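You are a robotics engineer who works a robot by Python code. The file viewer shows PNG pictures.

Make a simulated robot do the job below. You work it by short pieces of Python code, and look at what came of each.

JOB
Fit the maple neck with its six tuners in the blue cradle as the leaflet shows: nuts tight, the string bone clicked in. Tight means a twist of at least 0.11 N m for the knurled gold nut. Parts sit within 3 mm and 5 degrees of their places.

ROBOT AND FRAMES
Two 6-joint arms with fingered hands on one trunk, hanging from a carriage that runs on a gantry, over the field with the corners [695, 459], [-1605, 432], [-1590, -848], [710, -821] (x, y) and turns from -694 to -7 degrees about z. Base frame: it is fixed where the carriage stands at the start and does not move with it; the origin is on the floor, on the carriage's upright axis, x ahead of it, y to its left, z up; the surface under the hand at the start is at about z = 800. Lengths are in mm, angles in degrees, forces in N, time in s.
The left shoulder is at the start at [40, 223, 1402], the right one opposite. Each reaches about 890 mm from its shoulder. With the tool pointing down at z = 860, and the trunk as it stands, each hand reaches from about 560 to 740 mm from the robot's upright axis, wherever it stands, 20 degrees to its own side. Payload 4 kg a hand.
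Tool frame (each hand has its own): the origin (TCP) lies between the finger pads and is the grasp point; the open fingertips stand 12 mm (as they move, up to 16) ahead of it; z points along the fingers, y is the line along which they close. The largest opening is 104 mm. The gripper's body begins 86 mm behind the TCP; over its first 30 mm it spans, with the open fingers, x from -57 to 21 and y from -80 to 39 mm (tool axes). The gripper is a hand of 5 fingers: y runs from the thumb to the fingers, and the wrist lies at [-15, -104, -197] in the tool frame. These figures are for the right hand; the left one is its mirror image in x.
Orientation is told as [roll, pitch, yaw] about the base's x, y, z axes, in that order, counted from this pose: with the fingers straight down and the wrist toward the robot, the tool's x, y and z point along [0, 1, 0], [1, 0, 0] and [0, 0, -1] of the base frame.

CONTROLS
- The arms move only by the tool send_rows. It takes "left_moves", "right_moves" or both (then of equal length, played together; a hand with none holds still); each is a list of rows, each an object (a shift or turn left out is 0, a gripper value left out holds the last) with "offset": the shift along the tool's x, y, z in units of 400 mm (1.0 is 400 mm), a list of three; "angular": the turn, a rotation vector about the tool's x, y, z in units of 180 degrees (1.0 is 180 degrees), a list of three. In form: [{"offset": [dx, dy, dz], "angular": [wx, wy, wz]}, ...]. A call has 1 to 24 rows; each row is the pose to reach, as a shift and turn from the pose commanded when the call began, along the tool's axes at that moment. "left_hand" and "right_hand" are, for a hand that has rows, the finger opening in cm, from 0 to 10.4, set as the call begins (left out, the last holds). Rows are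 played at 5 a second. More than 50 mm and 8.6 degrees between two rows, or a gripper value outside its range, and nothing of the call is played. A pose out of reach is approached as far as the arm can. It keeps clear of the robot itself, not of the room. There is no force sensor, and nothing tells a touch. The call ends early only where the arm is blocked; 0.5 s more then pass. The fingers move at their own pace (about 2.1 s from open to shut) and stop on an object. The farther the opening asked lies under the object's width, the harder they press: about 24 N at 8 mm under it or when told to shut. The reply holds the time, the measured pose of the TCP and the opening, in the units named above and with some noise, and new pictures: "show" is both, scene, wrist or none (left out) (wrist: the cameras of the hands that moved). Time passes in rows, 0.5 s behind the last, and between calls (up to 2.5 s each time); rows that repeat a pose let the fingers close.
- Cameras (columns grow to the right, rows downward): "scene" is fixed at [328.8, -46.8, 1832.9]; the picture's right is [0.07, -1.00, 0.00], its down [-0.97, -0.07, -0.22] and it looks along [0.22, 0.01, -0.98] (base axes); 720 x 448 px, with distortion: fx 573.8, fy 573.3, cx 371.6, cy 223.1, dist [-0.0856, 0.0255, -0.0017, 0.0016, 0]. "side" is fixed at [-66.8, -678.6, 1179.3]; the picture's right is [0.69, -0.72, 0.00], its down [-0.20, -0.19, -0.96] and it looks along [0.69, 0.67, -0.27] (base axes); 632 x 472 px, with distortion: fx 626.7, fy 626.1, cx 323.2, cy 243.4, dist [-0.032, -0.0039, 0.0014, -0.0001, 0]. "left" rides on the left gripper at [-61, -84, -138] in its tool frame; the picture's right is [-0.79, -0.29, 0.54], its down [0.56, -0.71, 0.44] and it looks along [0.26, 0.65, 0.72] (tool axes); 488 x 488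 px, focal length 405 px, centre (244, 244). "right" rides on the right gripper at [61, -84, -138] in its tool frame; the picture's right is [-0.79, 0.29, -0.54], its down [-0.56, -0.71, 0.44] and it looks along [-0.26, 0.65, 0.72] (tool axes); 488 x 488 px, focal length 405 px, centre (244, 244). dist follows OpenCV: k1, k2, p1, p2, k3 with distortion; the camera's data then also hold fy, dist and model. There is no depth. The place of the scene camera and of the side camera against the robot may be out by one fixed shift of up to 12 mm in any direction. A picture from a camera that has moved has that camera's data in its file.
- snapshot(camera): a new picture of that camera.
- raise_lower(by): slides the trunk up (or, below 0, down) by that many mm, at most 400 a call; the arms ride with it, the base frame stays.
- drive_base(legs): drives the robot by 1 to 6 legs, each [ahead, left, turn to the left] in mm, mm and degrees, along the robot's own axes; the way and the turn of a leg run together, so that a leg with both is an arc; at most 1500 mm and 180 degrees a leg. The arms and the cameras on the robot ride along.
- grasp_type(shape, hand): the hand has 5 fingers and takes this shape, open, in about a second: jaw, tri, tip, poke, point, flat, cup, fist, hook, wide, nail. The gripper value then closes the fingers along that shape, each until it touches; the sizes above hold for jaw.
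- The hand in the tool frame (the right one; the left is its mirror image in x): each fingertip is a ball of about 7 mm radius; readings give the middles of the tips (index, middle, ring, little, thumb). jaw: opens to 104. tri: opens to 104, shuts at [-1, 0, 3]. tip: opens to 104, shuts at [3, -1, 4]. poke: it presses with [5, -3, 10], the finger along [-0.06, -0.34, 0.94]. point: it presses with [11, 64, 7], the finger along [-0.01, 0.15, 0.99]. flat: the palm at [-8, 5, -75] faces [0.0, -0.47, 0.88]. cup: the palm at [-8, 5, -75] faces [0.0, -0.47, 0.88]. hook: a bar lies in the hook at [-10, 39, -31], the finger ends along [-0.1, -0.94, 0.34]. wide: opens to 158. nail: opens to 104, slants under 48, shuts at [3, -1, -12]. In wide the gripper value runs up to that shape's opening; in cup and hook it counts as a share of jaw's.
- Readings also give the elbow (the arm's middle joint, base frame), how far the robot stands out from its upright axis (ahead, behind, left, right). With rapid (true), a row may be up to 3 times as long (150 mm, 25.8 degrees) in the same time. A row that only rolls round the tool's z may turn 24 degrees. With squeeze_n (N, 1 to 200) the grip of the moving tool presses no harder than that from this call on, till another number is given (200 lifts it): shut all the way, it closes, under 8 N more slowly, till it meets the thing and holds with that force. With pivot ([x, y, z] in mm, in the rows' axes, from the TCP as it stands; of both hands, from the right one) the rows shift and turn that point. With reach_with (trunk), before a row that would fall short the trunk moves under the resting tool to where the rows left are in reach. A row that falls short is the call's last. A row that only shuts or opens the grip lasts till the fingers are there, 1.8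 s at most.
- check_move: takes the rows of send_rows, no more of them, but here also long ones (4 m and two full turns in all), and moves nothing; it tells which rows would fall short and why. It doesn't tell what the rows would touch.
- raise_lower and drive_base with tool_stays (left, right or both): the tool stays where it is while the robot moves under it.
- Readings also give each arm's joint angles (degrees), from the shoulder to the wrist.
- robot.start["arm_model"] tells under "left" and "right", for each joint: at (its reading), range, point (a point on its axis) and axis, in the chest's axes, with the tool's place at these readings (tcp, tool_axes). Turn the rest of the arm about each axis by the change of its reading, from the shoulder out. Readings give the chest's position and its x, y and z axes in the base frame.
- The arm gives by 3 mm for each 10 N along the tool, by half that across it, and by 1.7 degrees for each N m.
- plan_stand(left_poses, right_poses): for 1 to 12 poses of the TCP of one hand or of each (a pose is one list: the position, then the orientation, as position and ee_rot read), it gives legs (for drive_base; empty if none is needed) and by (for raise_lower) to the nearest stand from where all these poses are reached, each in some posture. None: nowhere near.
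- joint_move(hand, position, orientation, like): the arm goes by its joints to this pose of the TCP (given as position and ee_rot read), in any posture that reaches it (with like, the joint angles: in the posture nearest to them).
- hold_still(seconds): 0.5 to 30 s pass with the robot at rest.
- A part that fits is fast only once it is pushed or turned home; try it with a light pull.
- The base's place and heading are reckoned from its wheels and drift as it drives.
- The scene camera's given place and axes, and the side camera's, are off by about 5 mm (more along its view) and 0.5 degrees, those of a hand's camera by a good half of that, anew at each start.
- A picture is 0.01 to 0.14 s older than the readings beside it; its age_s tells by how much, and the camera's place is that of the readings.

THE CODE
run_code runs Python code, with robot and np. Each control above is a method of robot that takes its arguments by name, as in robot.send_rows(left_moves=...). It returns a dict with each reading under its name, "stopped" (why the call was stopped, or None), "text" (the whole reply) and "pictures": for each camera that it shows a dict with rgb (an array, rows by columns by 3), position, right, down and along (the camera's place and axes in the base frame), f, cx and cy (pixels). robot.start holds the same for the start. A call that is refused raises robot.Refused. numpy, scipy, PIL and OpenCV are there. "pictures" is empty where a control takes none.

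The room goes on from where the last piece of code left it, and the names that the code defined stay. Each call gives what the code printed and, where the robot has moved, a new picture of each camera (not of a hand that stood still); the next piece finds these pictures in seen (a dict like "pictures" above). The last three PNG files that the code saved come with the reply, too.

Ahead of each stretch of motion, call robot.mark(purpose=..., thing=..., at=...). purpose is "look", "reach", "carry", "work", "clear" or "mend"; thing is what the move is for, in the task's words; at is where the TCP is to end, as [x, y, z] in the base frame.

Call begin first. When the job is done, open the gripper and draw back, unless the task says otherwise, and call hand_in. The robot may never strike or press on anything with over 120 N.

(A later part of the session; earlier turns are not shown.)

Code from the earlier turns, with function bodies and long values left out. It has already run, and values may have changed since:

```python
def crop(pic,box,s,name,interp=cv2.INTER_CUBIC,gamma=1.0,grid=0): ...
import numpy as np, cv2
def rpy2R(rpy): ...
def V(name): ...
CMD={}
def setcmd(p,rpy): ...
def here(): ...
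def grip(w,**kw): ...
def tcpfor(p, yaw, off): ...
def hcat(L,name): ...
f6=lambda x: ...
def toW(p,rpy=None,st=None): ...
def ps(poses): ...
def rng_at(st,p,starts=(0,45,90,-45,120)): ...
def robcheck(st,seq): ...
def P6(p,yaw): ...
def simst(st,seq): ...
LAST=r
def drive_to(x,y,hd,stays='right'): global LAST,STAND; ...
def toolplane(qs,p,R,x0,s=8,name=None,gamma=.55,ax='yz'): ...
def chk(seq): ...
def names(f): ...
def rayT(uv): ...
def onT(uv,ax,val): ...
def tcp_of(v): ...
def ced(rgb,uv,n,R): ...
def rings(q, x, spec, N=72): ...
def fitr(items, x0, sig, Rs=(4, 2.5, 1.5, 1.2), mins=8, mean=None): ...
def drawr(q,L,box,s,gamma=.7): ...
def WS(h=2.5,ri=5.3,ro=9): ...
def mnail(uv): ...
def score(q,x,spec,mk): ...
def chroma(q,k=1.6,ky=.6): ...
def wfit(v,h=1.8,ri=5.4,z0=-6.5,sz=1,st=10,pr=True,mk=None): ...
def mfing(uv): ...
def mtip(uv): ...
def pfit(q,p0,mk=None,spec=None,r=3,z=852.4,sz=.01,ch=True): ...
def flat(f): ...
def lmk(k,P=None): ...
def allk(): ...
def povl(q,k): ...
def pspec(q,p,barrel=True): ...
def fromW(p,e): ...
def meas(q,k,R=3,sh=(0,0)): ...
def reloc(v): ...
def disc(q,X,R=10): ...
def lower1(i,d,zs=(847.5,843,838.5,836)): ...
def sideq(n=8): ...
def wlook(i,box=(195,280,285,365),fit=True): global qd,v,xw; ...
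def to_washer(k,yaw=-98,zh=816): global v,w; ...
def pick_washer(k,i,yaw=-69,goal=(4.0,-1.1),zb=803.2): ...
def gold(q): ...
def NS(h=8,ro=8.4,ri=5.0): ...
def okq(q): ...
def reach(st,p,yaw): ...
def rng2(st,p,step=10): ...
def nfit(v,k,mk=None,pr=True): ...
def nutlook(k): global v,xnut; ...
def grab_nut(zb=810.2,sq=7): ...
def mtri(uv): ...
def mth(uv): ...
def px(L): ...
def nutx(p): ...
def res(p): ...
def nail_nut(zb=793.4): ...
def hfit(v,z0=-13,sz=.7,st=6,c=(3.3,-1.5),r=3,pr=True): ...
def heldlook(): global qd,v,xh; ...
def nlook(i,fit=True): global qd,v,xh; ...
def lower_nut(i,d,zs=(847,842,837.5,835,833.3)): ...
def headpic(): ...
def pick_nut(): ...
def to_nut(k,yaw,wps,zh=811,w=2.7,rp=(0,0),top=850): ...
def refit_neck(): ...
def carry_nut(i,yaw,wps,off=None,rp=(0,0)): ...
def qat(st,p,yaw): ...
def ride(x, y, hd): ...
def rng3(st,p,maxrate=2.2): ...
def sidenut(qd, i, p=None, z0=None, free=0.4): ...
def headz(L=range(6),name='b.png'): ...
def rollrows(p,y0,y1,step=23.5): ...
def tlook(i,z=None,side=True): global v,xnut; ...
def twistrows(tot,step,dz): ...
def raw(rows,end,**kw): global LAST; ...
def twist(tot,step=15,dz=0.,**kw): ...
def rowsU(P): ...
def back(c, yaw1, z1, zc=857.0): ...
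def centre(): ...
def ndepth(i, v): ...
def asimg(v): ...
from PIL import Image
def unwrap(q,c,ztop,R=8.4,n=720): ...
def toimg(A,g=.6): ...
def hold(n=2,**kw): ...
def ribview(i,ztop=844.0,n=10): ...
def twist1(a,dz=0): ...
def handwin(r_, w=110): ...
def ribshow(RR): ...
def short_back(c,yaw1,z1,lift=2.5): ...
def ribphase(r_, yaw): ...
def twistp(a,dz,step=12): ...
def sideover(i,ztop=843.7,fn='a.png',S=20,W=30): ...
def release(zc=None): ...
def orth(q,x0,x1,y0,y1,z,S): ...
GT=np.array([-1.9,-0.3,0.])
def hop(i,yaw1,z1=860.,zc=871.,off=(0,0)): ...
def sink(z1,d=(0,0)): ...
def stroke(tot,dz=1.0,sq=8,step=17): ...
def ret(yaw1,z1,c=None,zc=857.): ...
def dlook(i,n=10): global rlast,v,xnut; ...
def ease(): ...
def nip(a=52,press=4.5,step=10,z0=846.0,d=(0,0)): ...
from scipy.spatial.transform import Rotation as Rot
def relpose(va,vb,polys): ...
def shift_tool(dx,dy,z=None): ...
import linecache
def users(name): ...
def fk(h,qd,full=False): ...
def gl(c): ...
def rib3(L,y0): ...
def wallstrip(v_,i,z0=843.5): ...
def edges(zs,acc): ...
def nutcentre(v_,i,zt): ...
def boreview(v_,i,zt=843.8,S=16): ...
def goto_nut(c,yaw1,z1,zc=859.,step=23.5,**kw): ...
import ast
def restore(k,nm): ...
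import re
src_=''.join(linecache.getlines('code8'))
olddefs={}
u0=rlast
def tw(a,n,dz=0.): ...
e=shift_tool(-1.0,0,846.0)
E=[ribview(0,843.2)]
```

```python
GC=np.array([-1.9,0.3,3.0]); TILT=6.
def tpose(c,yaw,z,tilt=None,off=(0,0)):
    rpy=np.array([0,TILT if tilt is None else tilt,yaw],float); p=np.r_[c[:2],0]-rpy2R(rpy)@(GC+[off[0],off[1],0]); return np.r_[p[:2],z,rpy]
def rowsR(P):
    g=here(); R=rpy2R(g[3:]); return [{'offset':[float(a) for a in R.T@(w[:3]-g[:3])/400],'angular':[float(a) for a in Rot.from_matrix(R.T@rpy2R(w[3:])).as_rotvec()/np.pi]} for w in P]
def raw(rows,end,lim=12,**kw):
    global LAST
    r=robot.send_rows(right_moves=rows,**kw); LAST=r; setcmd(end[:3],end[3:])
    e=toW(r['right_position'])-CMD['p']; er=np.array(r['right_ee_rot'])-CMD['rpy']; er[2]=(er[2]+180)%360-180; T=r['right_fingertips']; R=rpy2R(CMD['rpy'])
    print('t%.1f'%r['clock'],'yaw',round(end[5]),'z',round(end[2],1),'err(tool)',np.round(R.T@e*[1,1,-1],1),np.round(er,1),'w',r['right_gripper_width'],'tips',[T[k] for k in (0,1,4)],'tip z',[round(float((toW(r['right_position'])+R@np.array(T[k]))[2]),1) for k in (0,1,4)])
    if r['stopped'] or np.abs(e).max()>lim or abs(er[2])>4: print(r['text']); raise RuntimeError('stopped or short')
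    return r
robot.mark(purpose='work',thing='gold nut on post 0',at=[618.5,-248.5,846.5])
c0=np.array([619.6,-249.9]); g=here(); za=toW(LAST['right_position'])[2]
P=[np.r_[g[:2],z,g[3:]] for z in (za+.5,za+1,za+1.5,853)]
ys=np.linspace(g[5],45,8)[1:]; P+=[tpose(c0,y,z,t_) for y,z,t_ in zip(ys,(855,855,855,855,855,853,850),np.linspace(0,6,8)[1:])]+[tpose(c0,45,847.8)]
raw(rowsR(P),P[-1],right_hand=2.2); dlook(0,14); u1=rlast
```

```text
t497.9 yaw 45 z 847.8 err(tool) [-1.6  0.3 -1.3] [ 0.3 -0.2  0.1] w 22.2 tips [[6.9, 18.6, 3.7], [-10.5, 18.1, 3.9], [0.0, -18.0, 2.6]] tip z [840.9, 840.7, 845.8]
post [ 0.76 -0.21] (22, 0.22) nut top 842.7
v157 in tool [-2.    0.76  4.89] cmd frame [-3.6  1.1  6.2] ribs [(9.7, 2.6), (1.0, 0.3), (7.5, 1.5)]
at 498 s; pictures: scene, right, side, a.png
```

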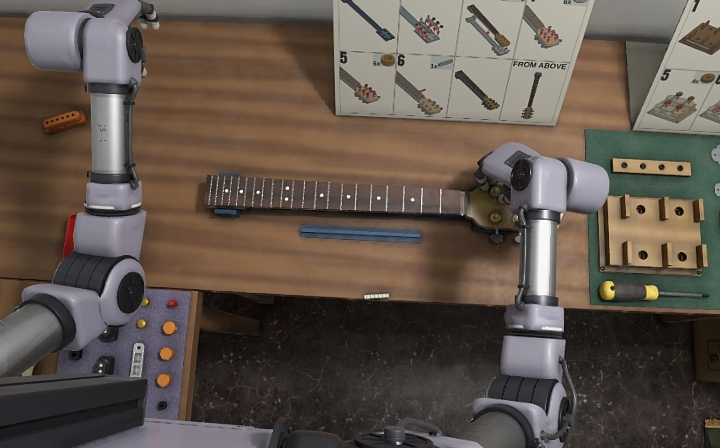

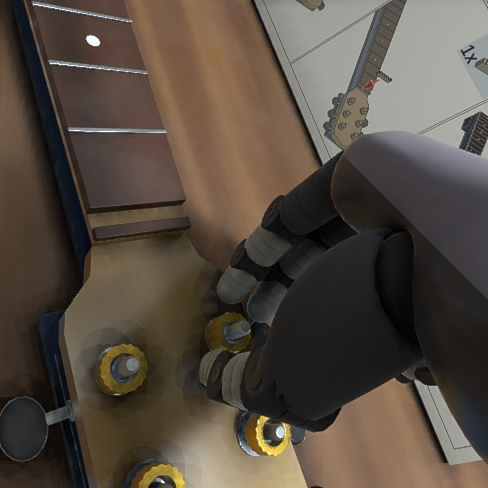

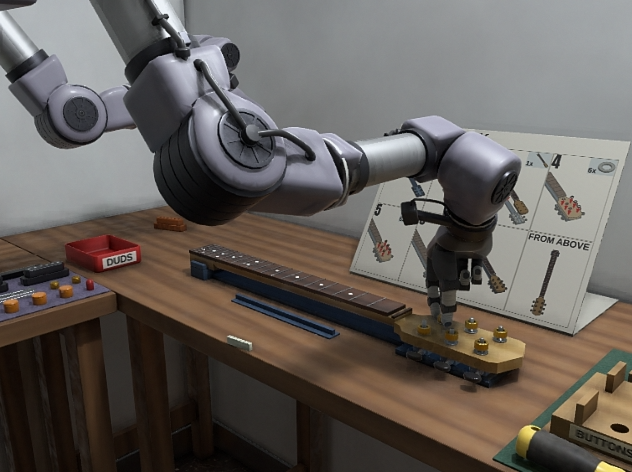

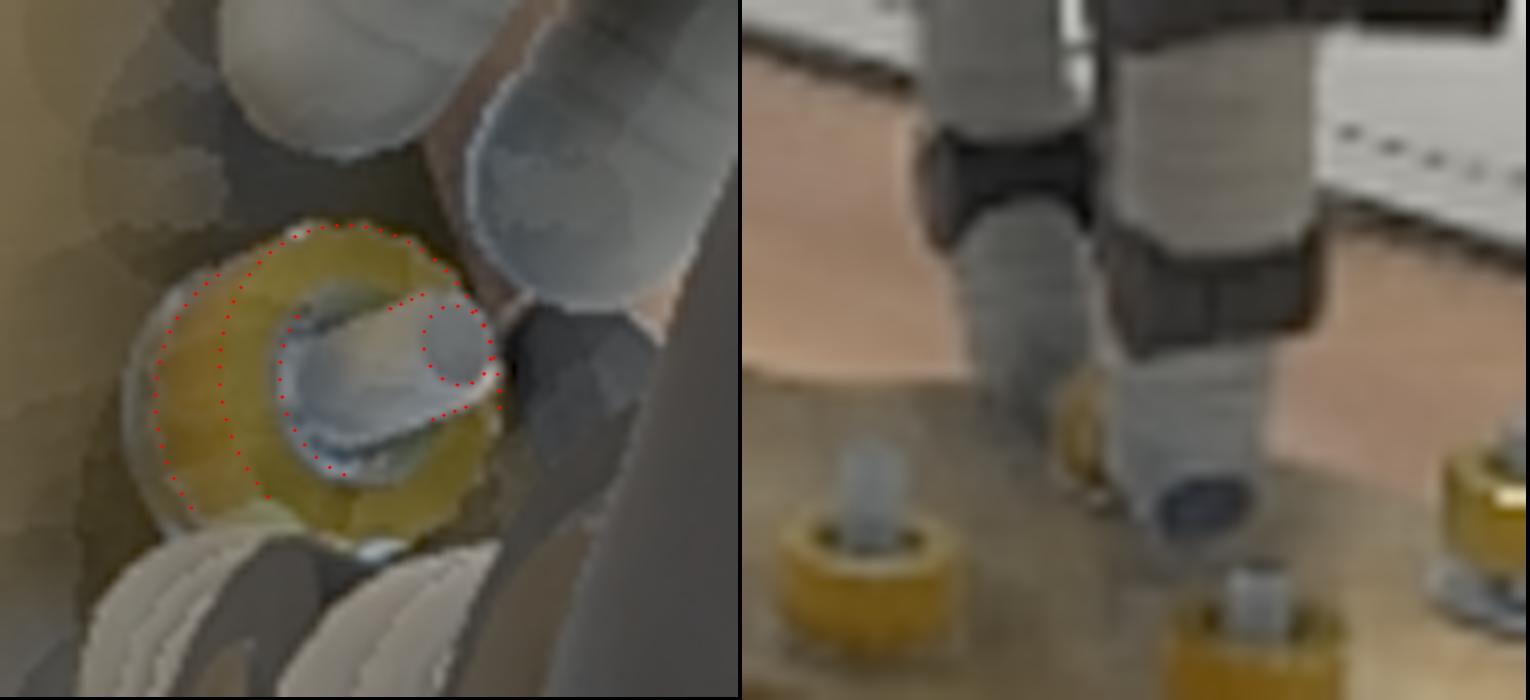

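```python
def tturn(c,a,z,step=8.3,off=(0,0),pre=0,**kw):
    g=here(); n=int(np.ceil(a/step)); P=[np.r_[g[:2],zz,g[3:]] for zz in np.linspace(g[2],z,pre+1)[1:]]+[tpose(c,y,z,off=off) for y in np.linspace(g[5],g[5]-a,n+1)[1:]]
    return raw(rowsR(P),P[-1],**kw)
c0=c0+rpy2R([0,0,45])[:2,0]*-.8
P=[tpose(c0,45,z) for z in (847.2,846.5,845.5,844.5,844.5)]; raw(rowsR(P),P[-1],right_hand=0.4,squeeze_n=20); E=[ribview(0,843.0)]
for k_ in range(2):
    tturn(c0,33,844.5); E.append(ribview(0,843.0)); print(ribphase(E[-1],here()[5]))
toimg(np.vstack([np.roll(a[2],-170,axis=1)[15:110,:240] for a in [u1]+E])).resize((1440,200*(len(E)+1)),Image.BICUBIC).save('a.png')
hcat([crop(V(r_[0]),(195,290,270,375),6,None,gamma=.6) for r_ in E],'b.png')
```

```text
t499.4 yaw 45 z 844.5 err(tool) [-2.   0.4  3.5] [ 0.  -0.2  0.1] w 6.4 tips [[6.5, 9.2, 3.7], [-10.0, 8.5, 2.9], [0.8, -8.2, 0.9]] tip z [843.3, 844.1, 847.9]
v158 post [0.61 0.8 ] (18, 0.17) in tool [0.25 0.42 4.19]
t500.7 yaw 12 z 844.5 err(tool) [-1.6  2.5  3.4] [-0.1  0.   0.2] w 5.8 tips [[6.5, 9.2, 3.7], [-10.2, 6.8, 3.5], [-0.4, -8.9, 2.1]] tip z [843.0, 843.4, 846.4]
v159 post [ 0.46 -0.09] (15, 0.16) in tool [-0.19 -1.57  4.53]
[(18.6, 0.6), (19.2, 1.7), (8.2, 2.4)]
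t502.0 yaw -21 z 844.5 err(tool) [-0.6  1.8  3.2] [-0.3  0.2  0.3] w 7.4 tips [[5.7, 7.4, 2.7], [-9.7, 7.9, 3.2], [-0.6, -9.1, 1.2]] tip z [844.0, 843.5, 847.3]
v160 post [0.13 0.19] (12, 0.2) in tool [-0.66 -1.4   4.17]
[(15.5, 2.1), (0.8, 2.2), (7.7, 3.3)]
at 502 s; pictures: scene, right, side, a.png, b.png
```

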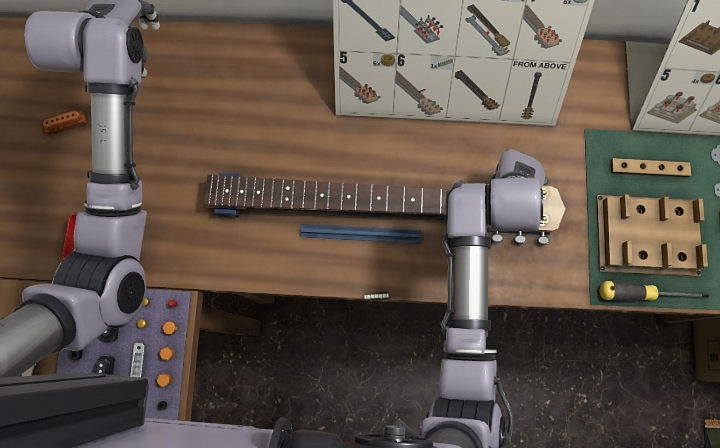

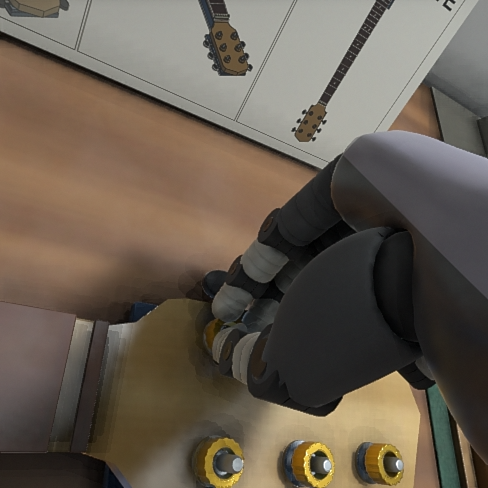

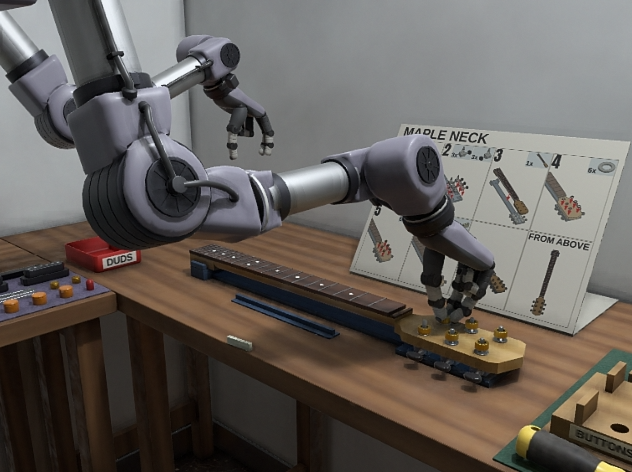

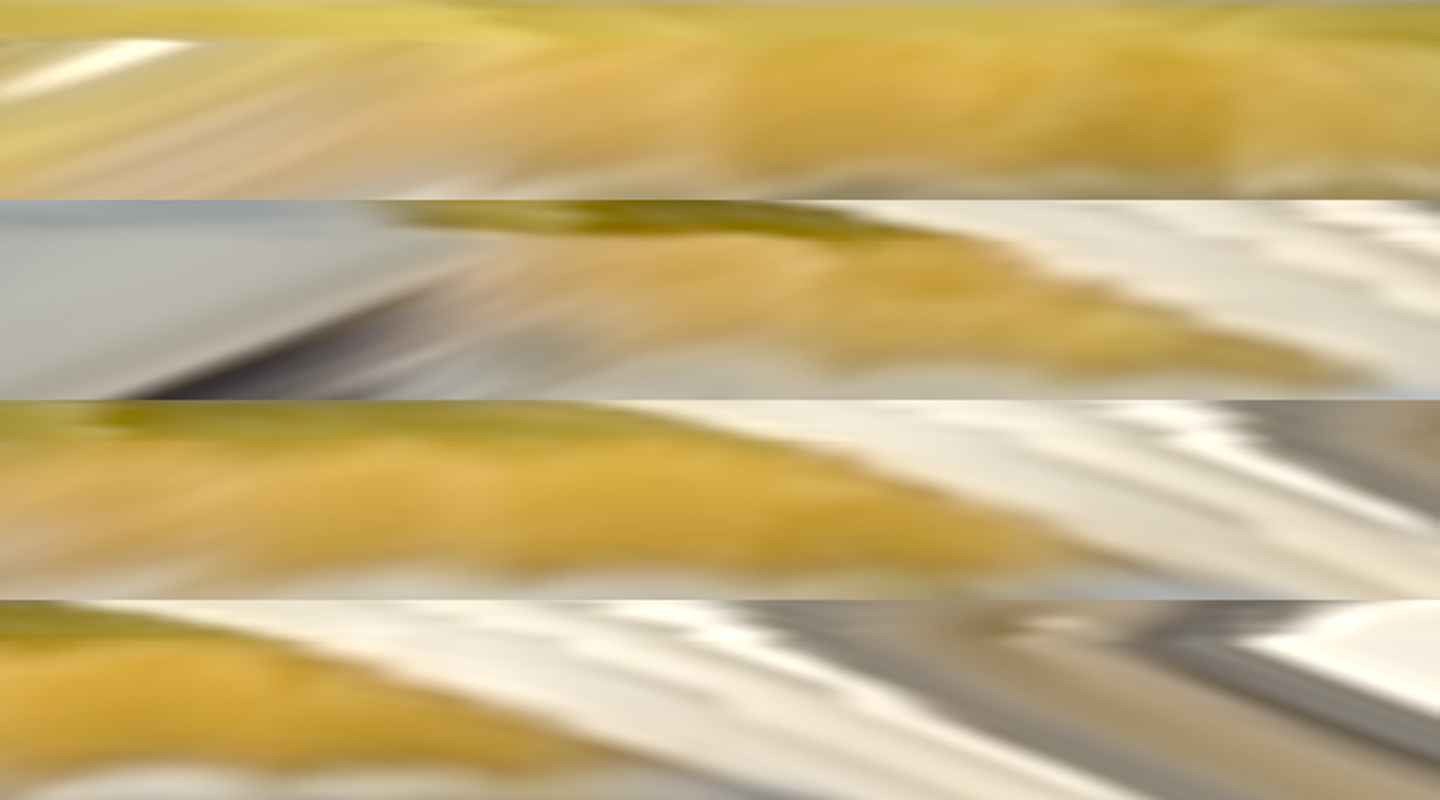

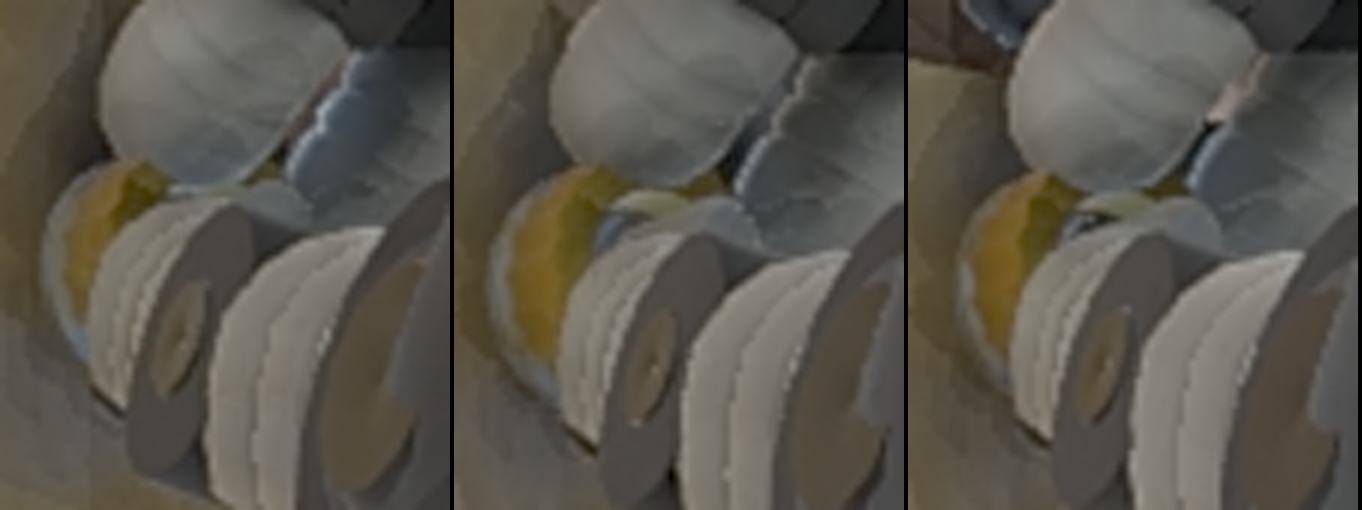

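```python
tturn(c0,33,843.0,squeeze_n=200); E.append(ribview(0,843.0)); print(ribphase(E[-1],here()[5]))
def trelease(zc=856):
    g=here(); za=max(g[2],toW(LAST['right_position'])[2]); P=[np.r_[g[:2],z,g[3:]] for z in (za+.3,za+.8,za+1.3,za+2,(za+zc)/2+1,zc)]; return raw(rowsR(P),P[-1],right_hand=2.2)
robot.mark(purpose='clear',thing='gold nut on post 0',at=[620,-250,856])
trelease(); dlook(0,14); u2=rlast
hcat([crop(V(r_[0]),(195,290,270,375),6,None,gamma=.6) for r_ in E[-2:]+[u2]],'b.png')
```

```text
t503.3 yaw -54 z 843.0 err(tool) [-1.8  2.4  5.6] [-0.1 -0.3  0.4] w 7.7 tips [[5.4, 7.5, 3.5], [-9.4, 7.7, 2.5], [0.0, -8.8, 1.9]] tip z [844.0, 845.0, 847.3]
v161 post [-0.17 -2.18] (16, 0.24) in tool [-1.   -1.7   5.56]
[(19.3, 1.9), (3.8, 3.6), (7.6, 3.7)]
t505.0 yaw -54 z 856.0 err(tool) [-0.4 -0.2 -2.1] [0. 0. 0.] w 21.0 tips [[7.9, 18.3, 3.8], [-10.0, 19.3, 3.7], [0.3, -20.1, 2.8]] tip z [848.2, 848.2, 853.2]
post [-0.   -0.29] (23, 0.12) nut top 843.1
v162 in tool [-1.9   0.93  9.82] cmd frame [-2.3  0.7 11.9] ribs [(11.0, 1.4), (0.4, 0.6), (7.1, 2.9)]
at 505 s; pictures: scene, right, side, a.png, b.png
```

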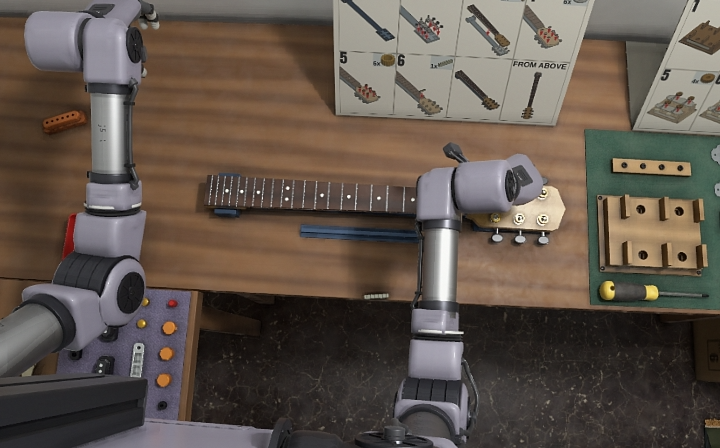

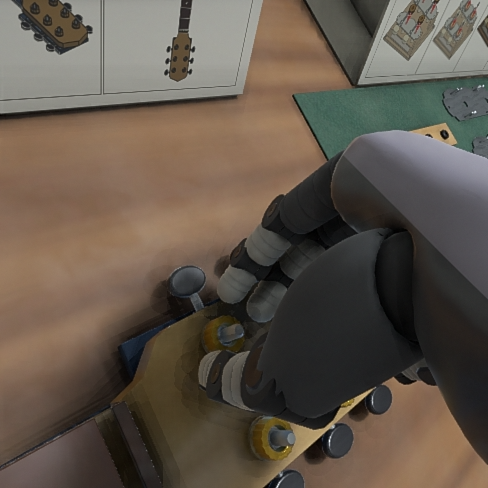

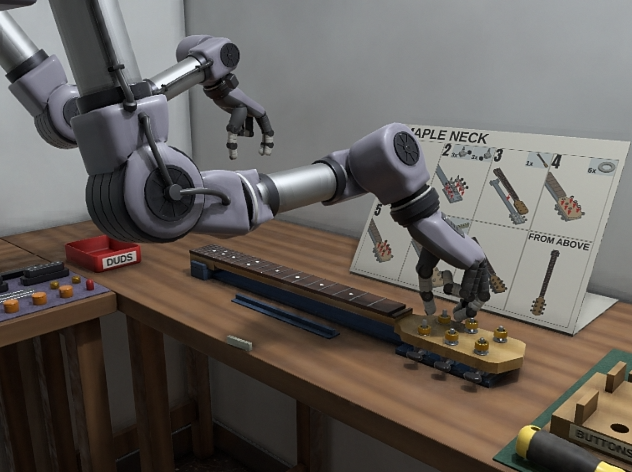

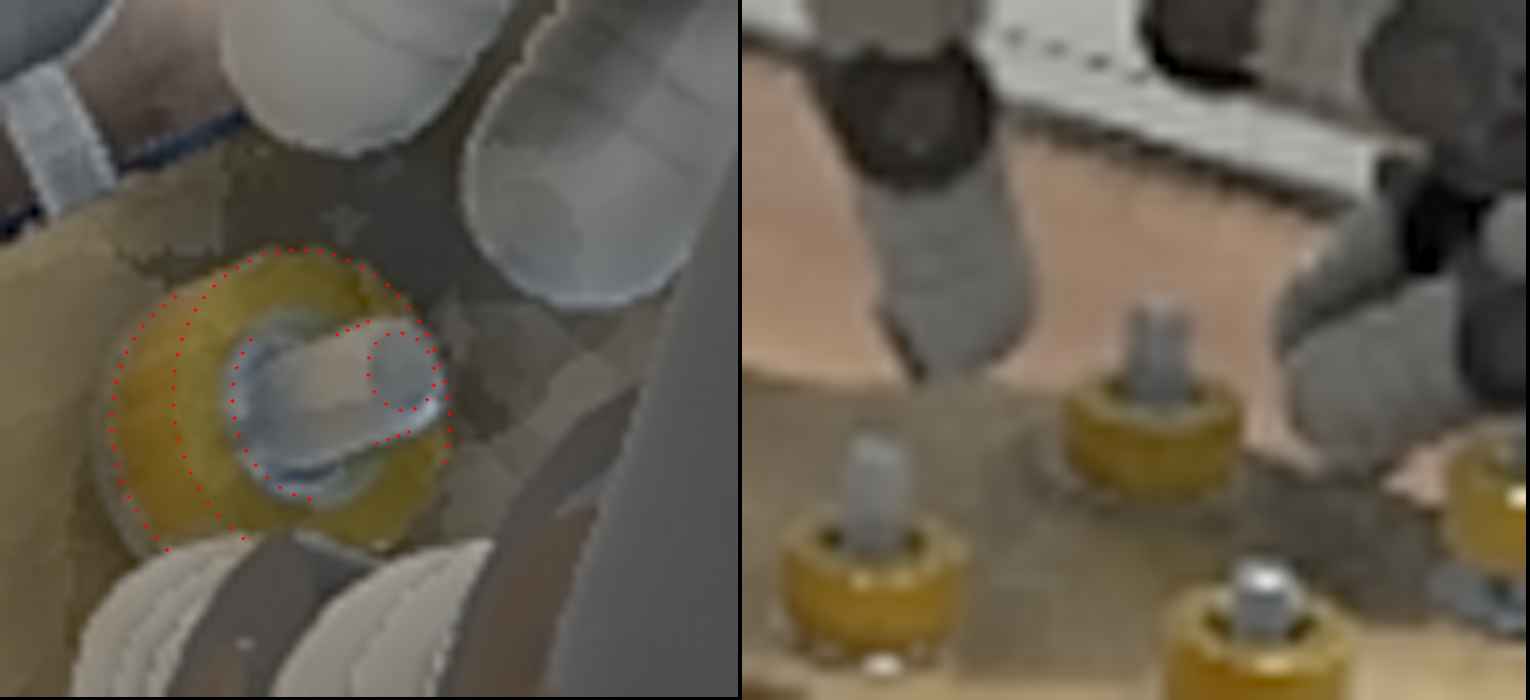

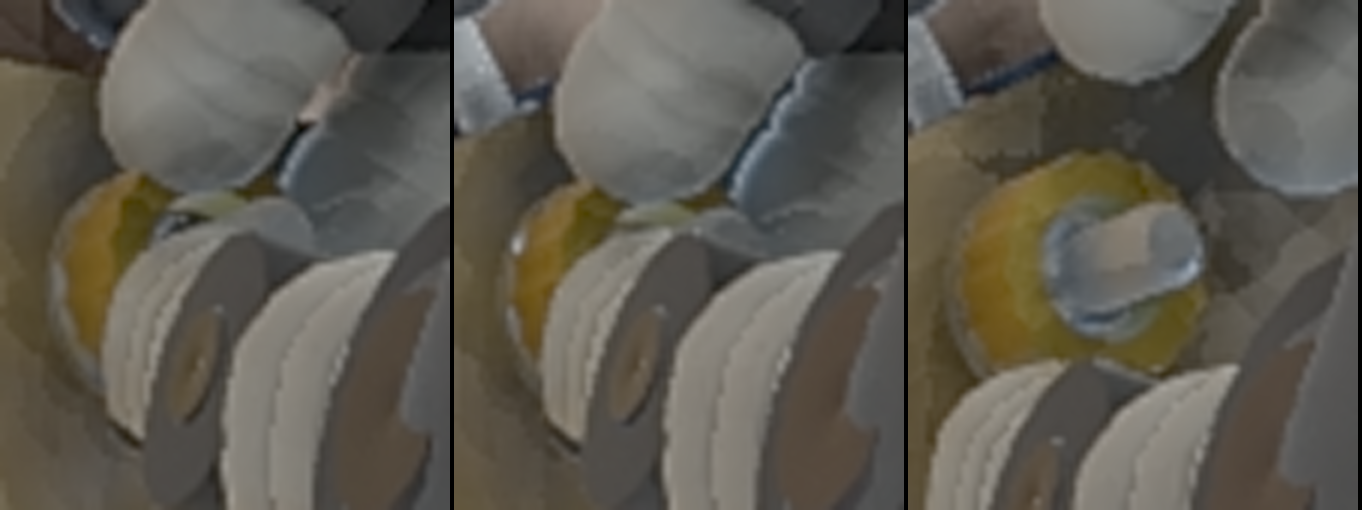

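```python
def thop(c,yaw1,z1,tilt=6.,zc=870.):
    g=here(); sg=np.sign(yaw1-g[5]); P=[np.r_[g[:2],min(zc,g[2]+12),0,0,g[5]+sg*(5 if abs(g[4])>1 else 8)]]
    if P[-1][2]<zc-4: P.append(np.r_[g[:2],zc,0,0,P[-1][5]+sg*8])
    n=max(2,int(np.ceil(np.linalg.norm(c-g[:2])/25)))
    for k in range(1,n+1): P.append(np.r_[g[:2]+(c-g[:2])*k/n,zc,0,0,P[-1][5]+sg*8.3])
    rest=abs(yaw1-sg*14-P[-1][5]); n=int(np.ceil(rest/23.5)); P+=[np.r_[c,zc,0,0,y] for y in np.linspace(P[-1][5],yaw1-sg*14,n+1)[1:]]
    P+=[tpose(c,yaw1-sg*6.5,zc-6,tilt/2),tpose(c,yaw1,(zc-6+z1)/2-2,tilt),tpose(c,yaw1,z1,tilt)]
    return P
c3=lmk('q3')[:2]+[.3,-.3]; P=thop(c3,95,848.0); rows=rowsR(P); print(robot.check_move(right_moves=rows)['text'][:120])
robot.mark(purpose='reach',thing='gold nut on post 3',at=[float(a) for a in P[-1][:3]])
raw(rows,P[-1]); dlook(3,14); w0=rlast
```

```text
every row is in reach
right fingertips at the last pose, as now bent (base frame): [[562.0, -233.0, 841.0], [579.0, -231
t507.9 yaw 95 z 848.0 err(tool) [-0.1  2.  -1.1] [ 0.3 -0.1  0.3] w 21.0 tips [[7.9, 18.3, 3.8], [-10.1, 17.9, 4.5], [0.3, -20.1, 2.8]] tip z [841.0, 840.4, 846.0]
post [0.19 0.4 ] (16, 0.19) nut top 842.9
v163 in tool [-3.08 -0.4   4.92] cmd frame [-3.2  1.6  6. ] ribs [(2.2, 2.2), (10.6, 1.0), (20.0, 1.9)]
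at 508 s; pictures: scene, right, side, a.png
```

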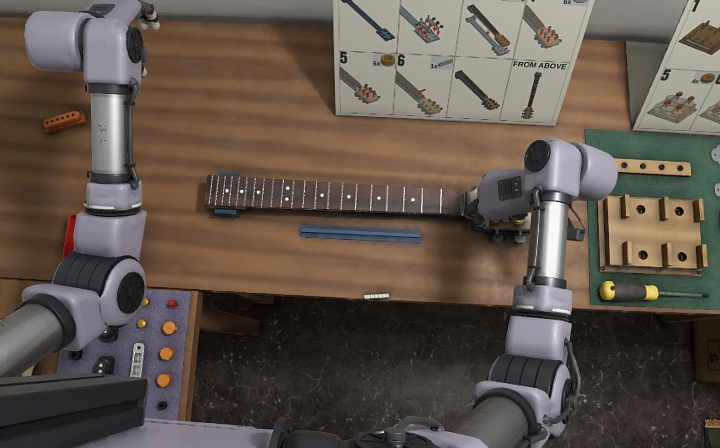

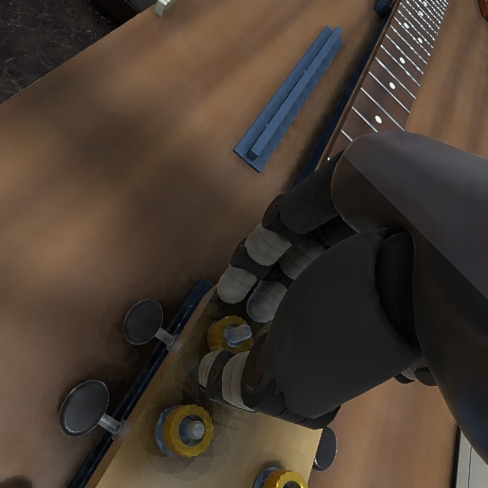

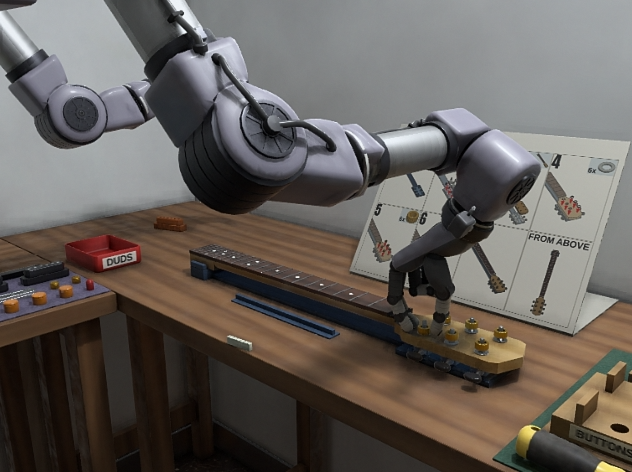

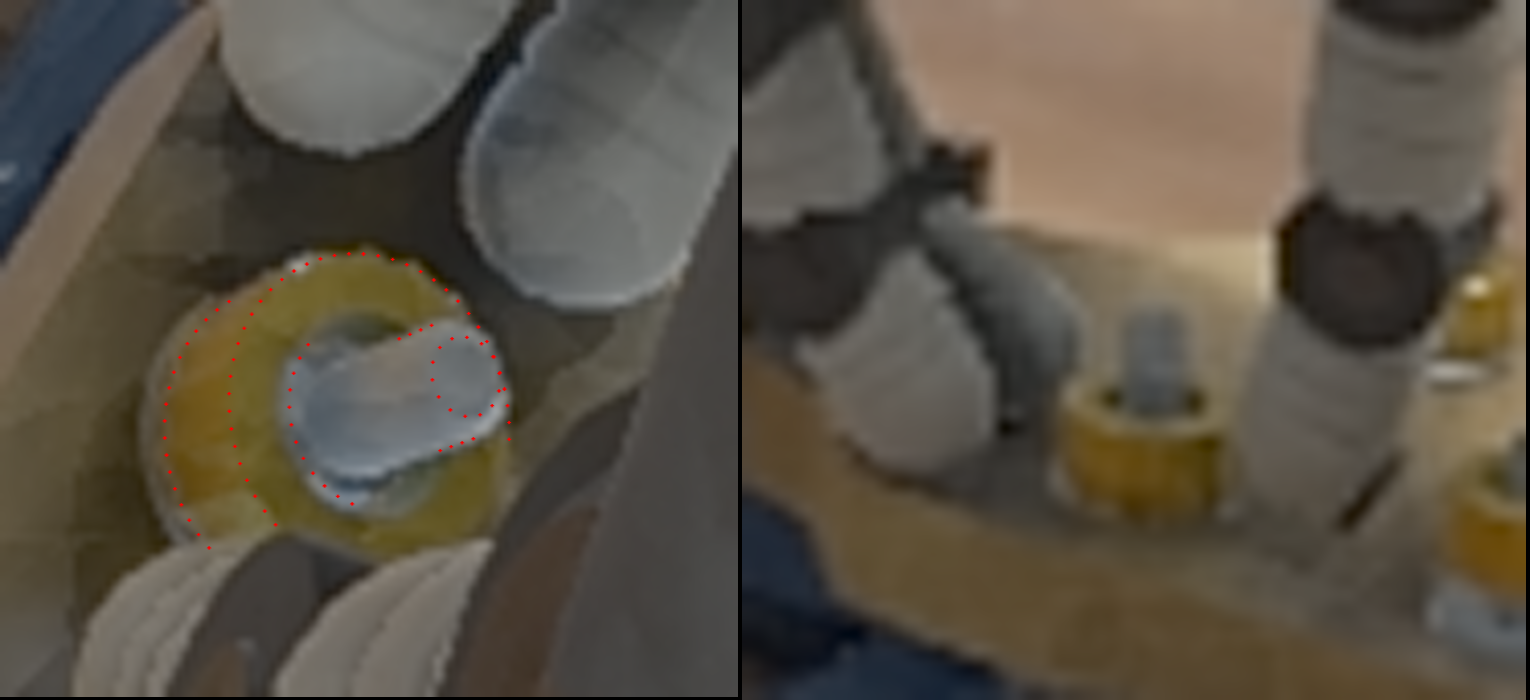

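```python
robot.mark(purpose='work',thing='gold nut on post 3',at=[570,-250,846])
c3=c3+rpy2R([0,0,95])[:2,:2]@np.array([-1.2,0.3])
P=[tpose(c3,95,z) for z in (847.2,846.5,845.5,844.5,844.5)]; raw(rowsR(P),P[-1],right_hand=0.4,squeeze_n=24); E=[ribview(3,843.1)]; print(ribphase(E[-1],here()[5]))
for k_ in range(3):
    tturn(c3,15,844.5); E.append(ribview(3,843.1)); print(ribphase(E[-1],here()[5]))
toimg(np.vstack([np.roll(a[2],-300,axis=1)[15:110,:240] for a in [w0]+E])).resize((1440,200*(len(E)+1)),Image.BICUBIC).save('a.png')
hcat([crop(V(r_[0]),(195,290,260,375),5.5,None,gamma=.6) for r_ in E],'b.png')
```

```text
t509.4 yaw 95 z 844.5 err(tool) [-0.6 -1.8  3.4] [0.1 0.1 0.2] w 9.8 tips [[7.1, 12.8, 3.4], [-10.3, 10.2, 3.3], [0.8, -6.1, 0.3]] tip z [843.4, 843.8, 848.4]
v164 post [0.19 1.16] (15, 0.2) in tool [-0.14  2.75  3.57]
[(7.2, 0.3), (11.3, 2.9), (2.5, 2.3)]
t510.3 yaw 80 z 844.5 err(tool) [-0.2 -2.4  2.8] [-0.2  0.3  0.1] w 9.1 tips [[6.3, 11.8, 2.9], [-10.2, 10.4, 3.2], [-0.1, -4.8, 1.1]] tip z [843.4, 843.2, 846.9]
v165 post [0.4  0.88] (17, 0.23) in tool [-0.48  1.67  4.06]
[(16.7, 1.1), (2.9, 1.4), (14.5, 2.2)]
t511.4 yaw 65 z 844.5 err(tool) [-1.4 -1.1  2.7] [0.  0.  0.1] w 9.1 tips [[7.3, 12.0, 3.3], [-10.3, 9.5, 2.6], [-0.1, -4.8, 1.1]] tip z [842.8, 843.7, 846.7]
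v166 post [0.58 0.84] (13, 0.3) in tool [0.53 1.14 3.68]
[(9.4, 0.8), (7.3, 1.9), (19.7, 2.9)]
t512.3 yaw 50 z 844.5 err(tool) [-3.1 -2.9  2.7] [-0.3  0.   0.2] w 8.4 tips [[7.3, 10.9, 2.7], [-9.3, 5.8, 2.0], [-0.1, -4.8, 1.1]] tip z [843.7, 844.9, 846.9]
v167 post [ 1.39 -1.03] (12, 0.26) in tool [0.25 1.2  4.75]
[(13.3, 0.8), (14.7, 0.9), (7.0, 2.4)]
at 512 s; pictures: scene, right, side, a.png, b.png
```

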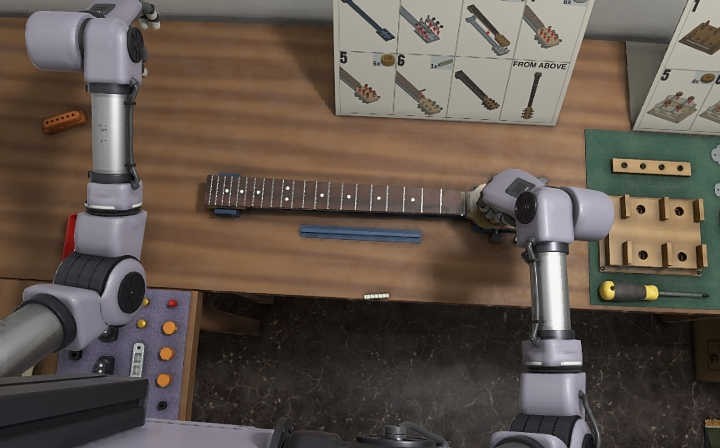

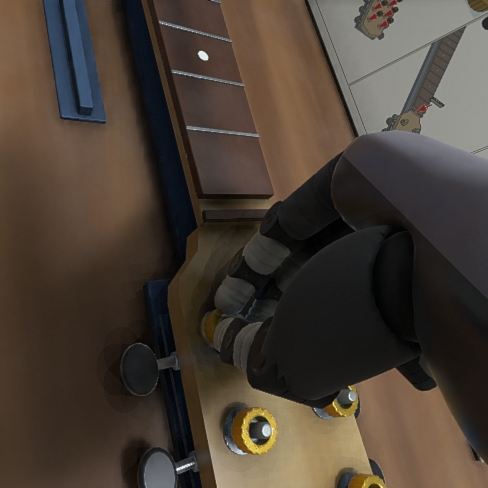

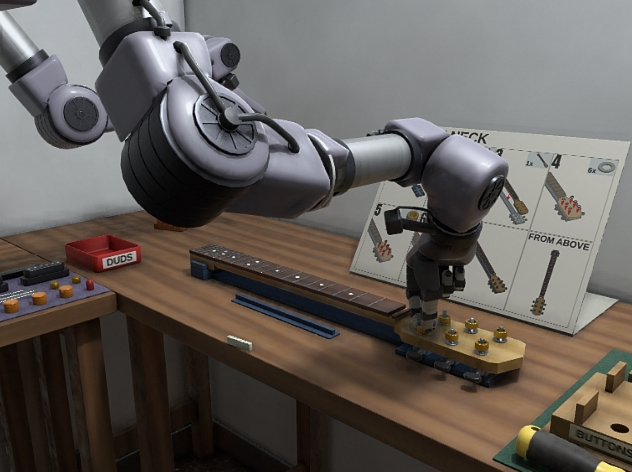

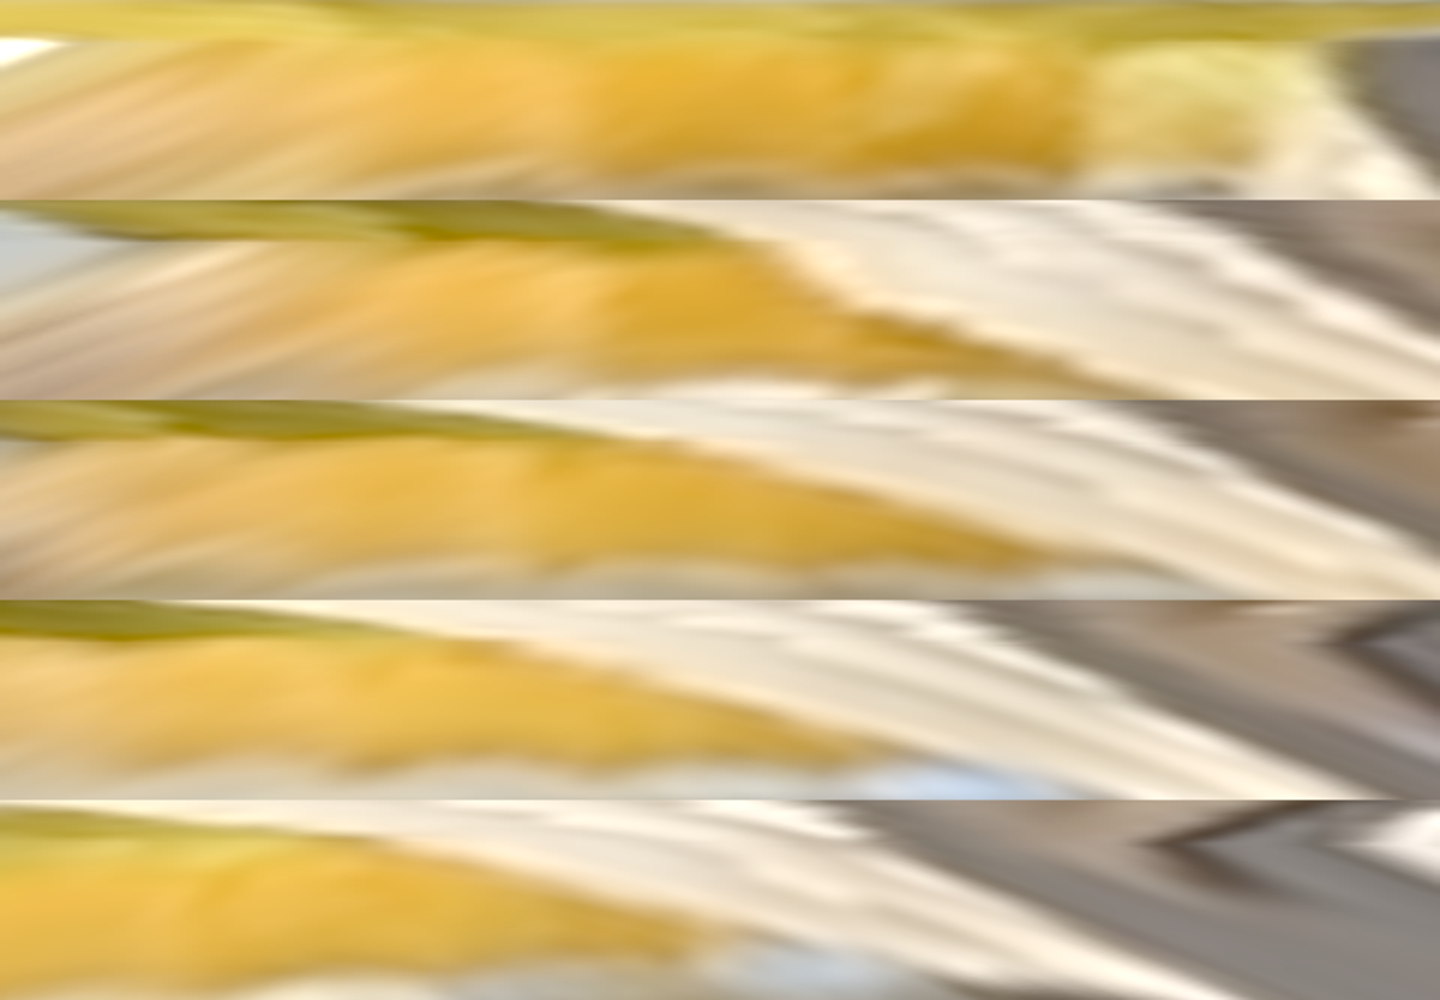

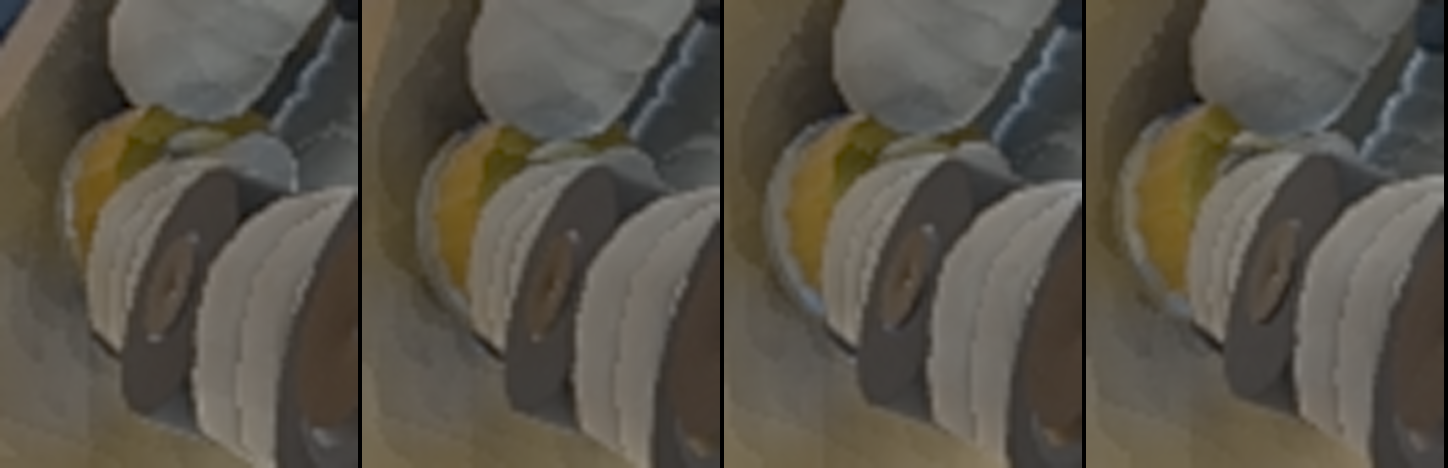

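```python
E=E[-1:]
for k_ in range(3):
    tturn(c3,35,844.0,step=8.5 if False else 8.3); E.append(ribview(3,843.1)); print(ribphase(E[-1],here()[5]))
toimg(np.vstack([np.roll(a[2],-80,axis=1)[15:110,:360] for a in E])).resize((1440,200*len(E)),Image.BICUBIC).save('a.png')
hcat([crop(V(r_[0]),(195,290,260,375),5.5,None,gamma=.6) for r_ in E],'b.png')
```

```text
t513.8 yaw 15 z 844.0 err(tool) [-4.4 -1.8  3.4] [-0.1  0.2  0.2] w 7.7 tips [[7.3, 10.9, 2.7], [-9.7, 6.7, 2.7], [-2.1, -5.7, 1.2]] tip z [843.8, 844.2, 847.0]
v168 post [ 0.67 -2.22] (11, 0.21) in tool [-0.98  0.1   5.01]
[(11.2, 1.1), (13.4, 0.2), (12.2, 0.5)]
t515.3 yaw -20 z 844.0 err(tool) [-4.9  0.   3.4] [-0.4 -0.1  0.1] w 7.2 tips [[6.4, 10.3, 1.7], [-10.4, 4.8, 0.7], [-4.5, -4.8, 1.2]] tip z [844.6, 846.2, 846.7]
v169 post [1.16 1.09] (18, 0.41) in tool [ 2.03 -0.45  3.66]
[(1.5, 0.2), (1.9, 1.5), (13.7, 1.8)]
t516.8 yaw -55 z 844.0 err(tool) [-4.1  1.6  2.1] [-0.8 -0.4  0.2] w 7.9 tips [[6.4, 10.3, 1.7], [-10.4, 5.9, 2.4], [-6.2, -2.0, -0.8]] tip z [843.1, 842.9, 846.9]
v170 post [-0.21  0.54] (19, 0.21) in tool [ 1.56 -0.97  3.65]
[(17.4, 0.1), (15.2, 0.5), (7.2, 2.1)]
at 517 s; pictures: scene, right, side, a.png, b.png
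```

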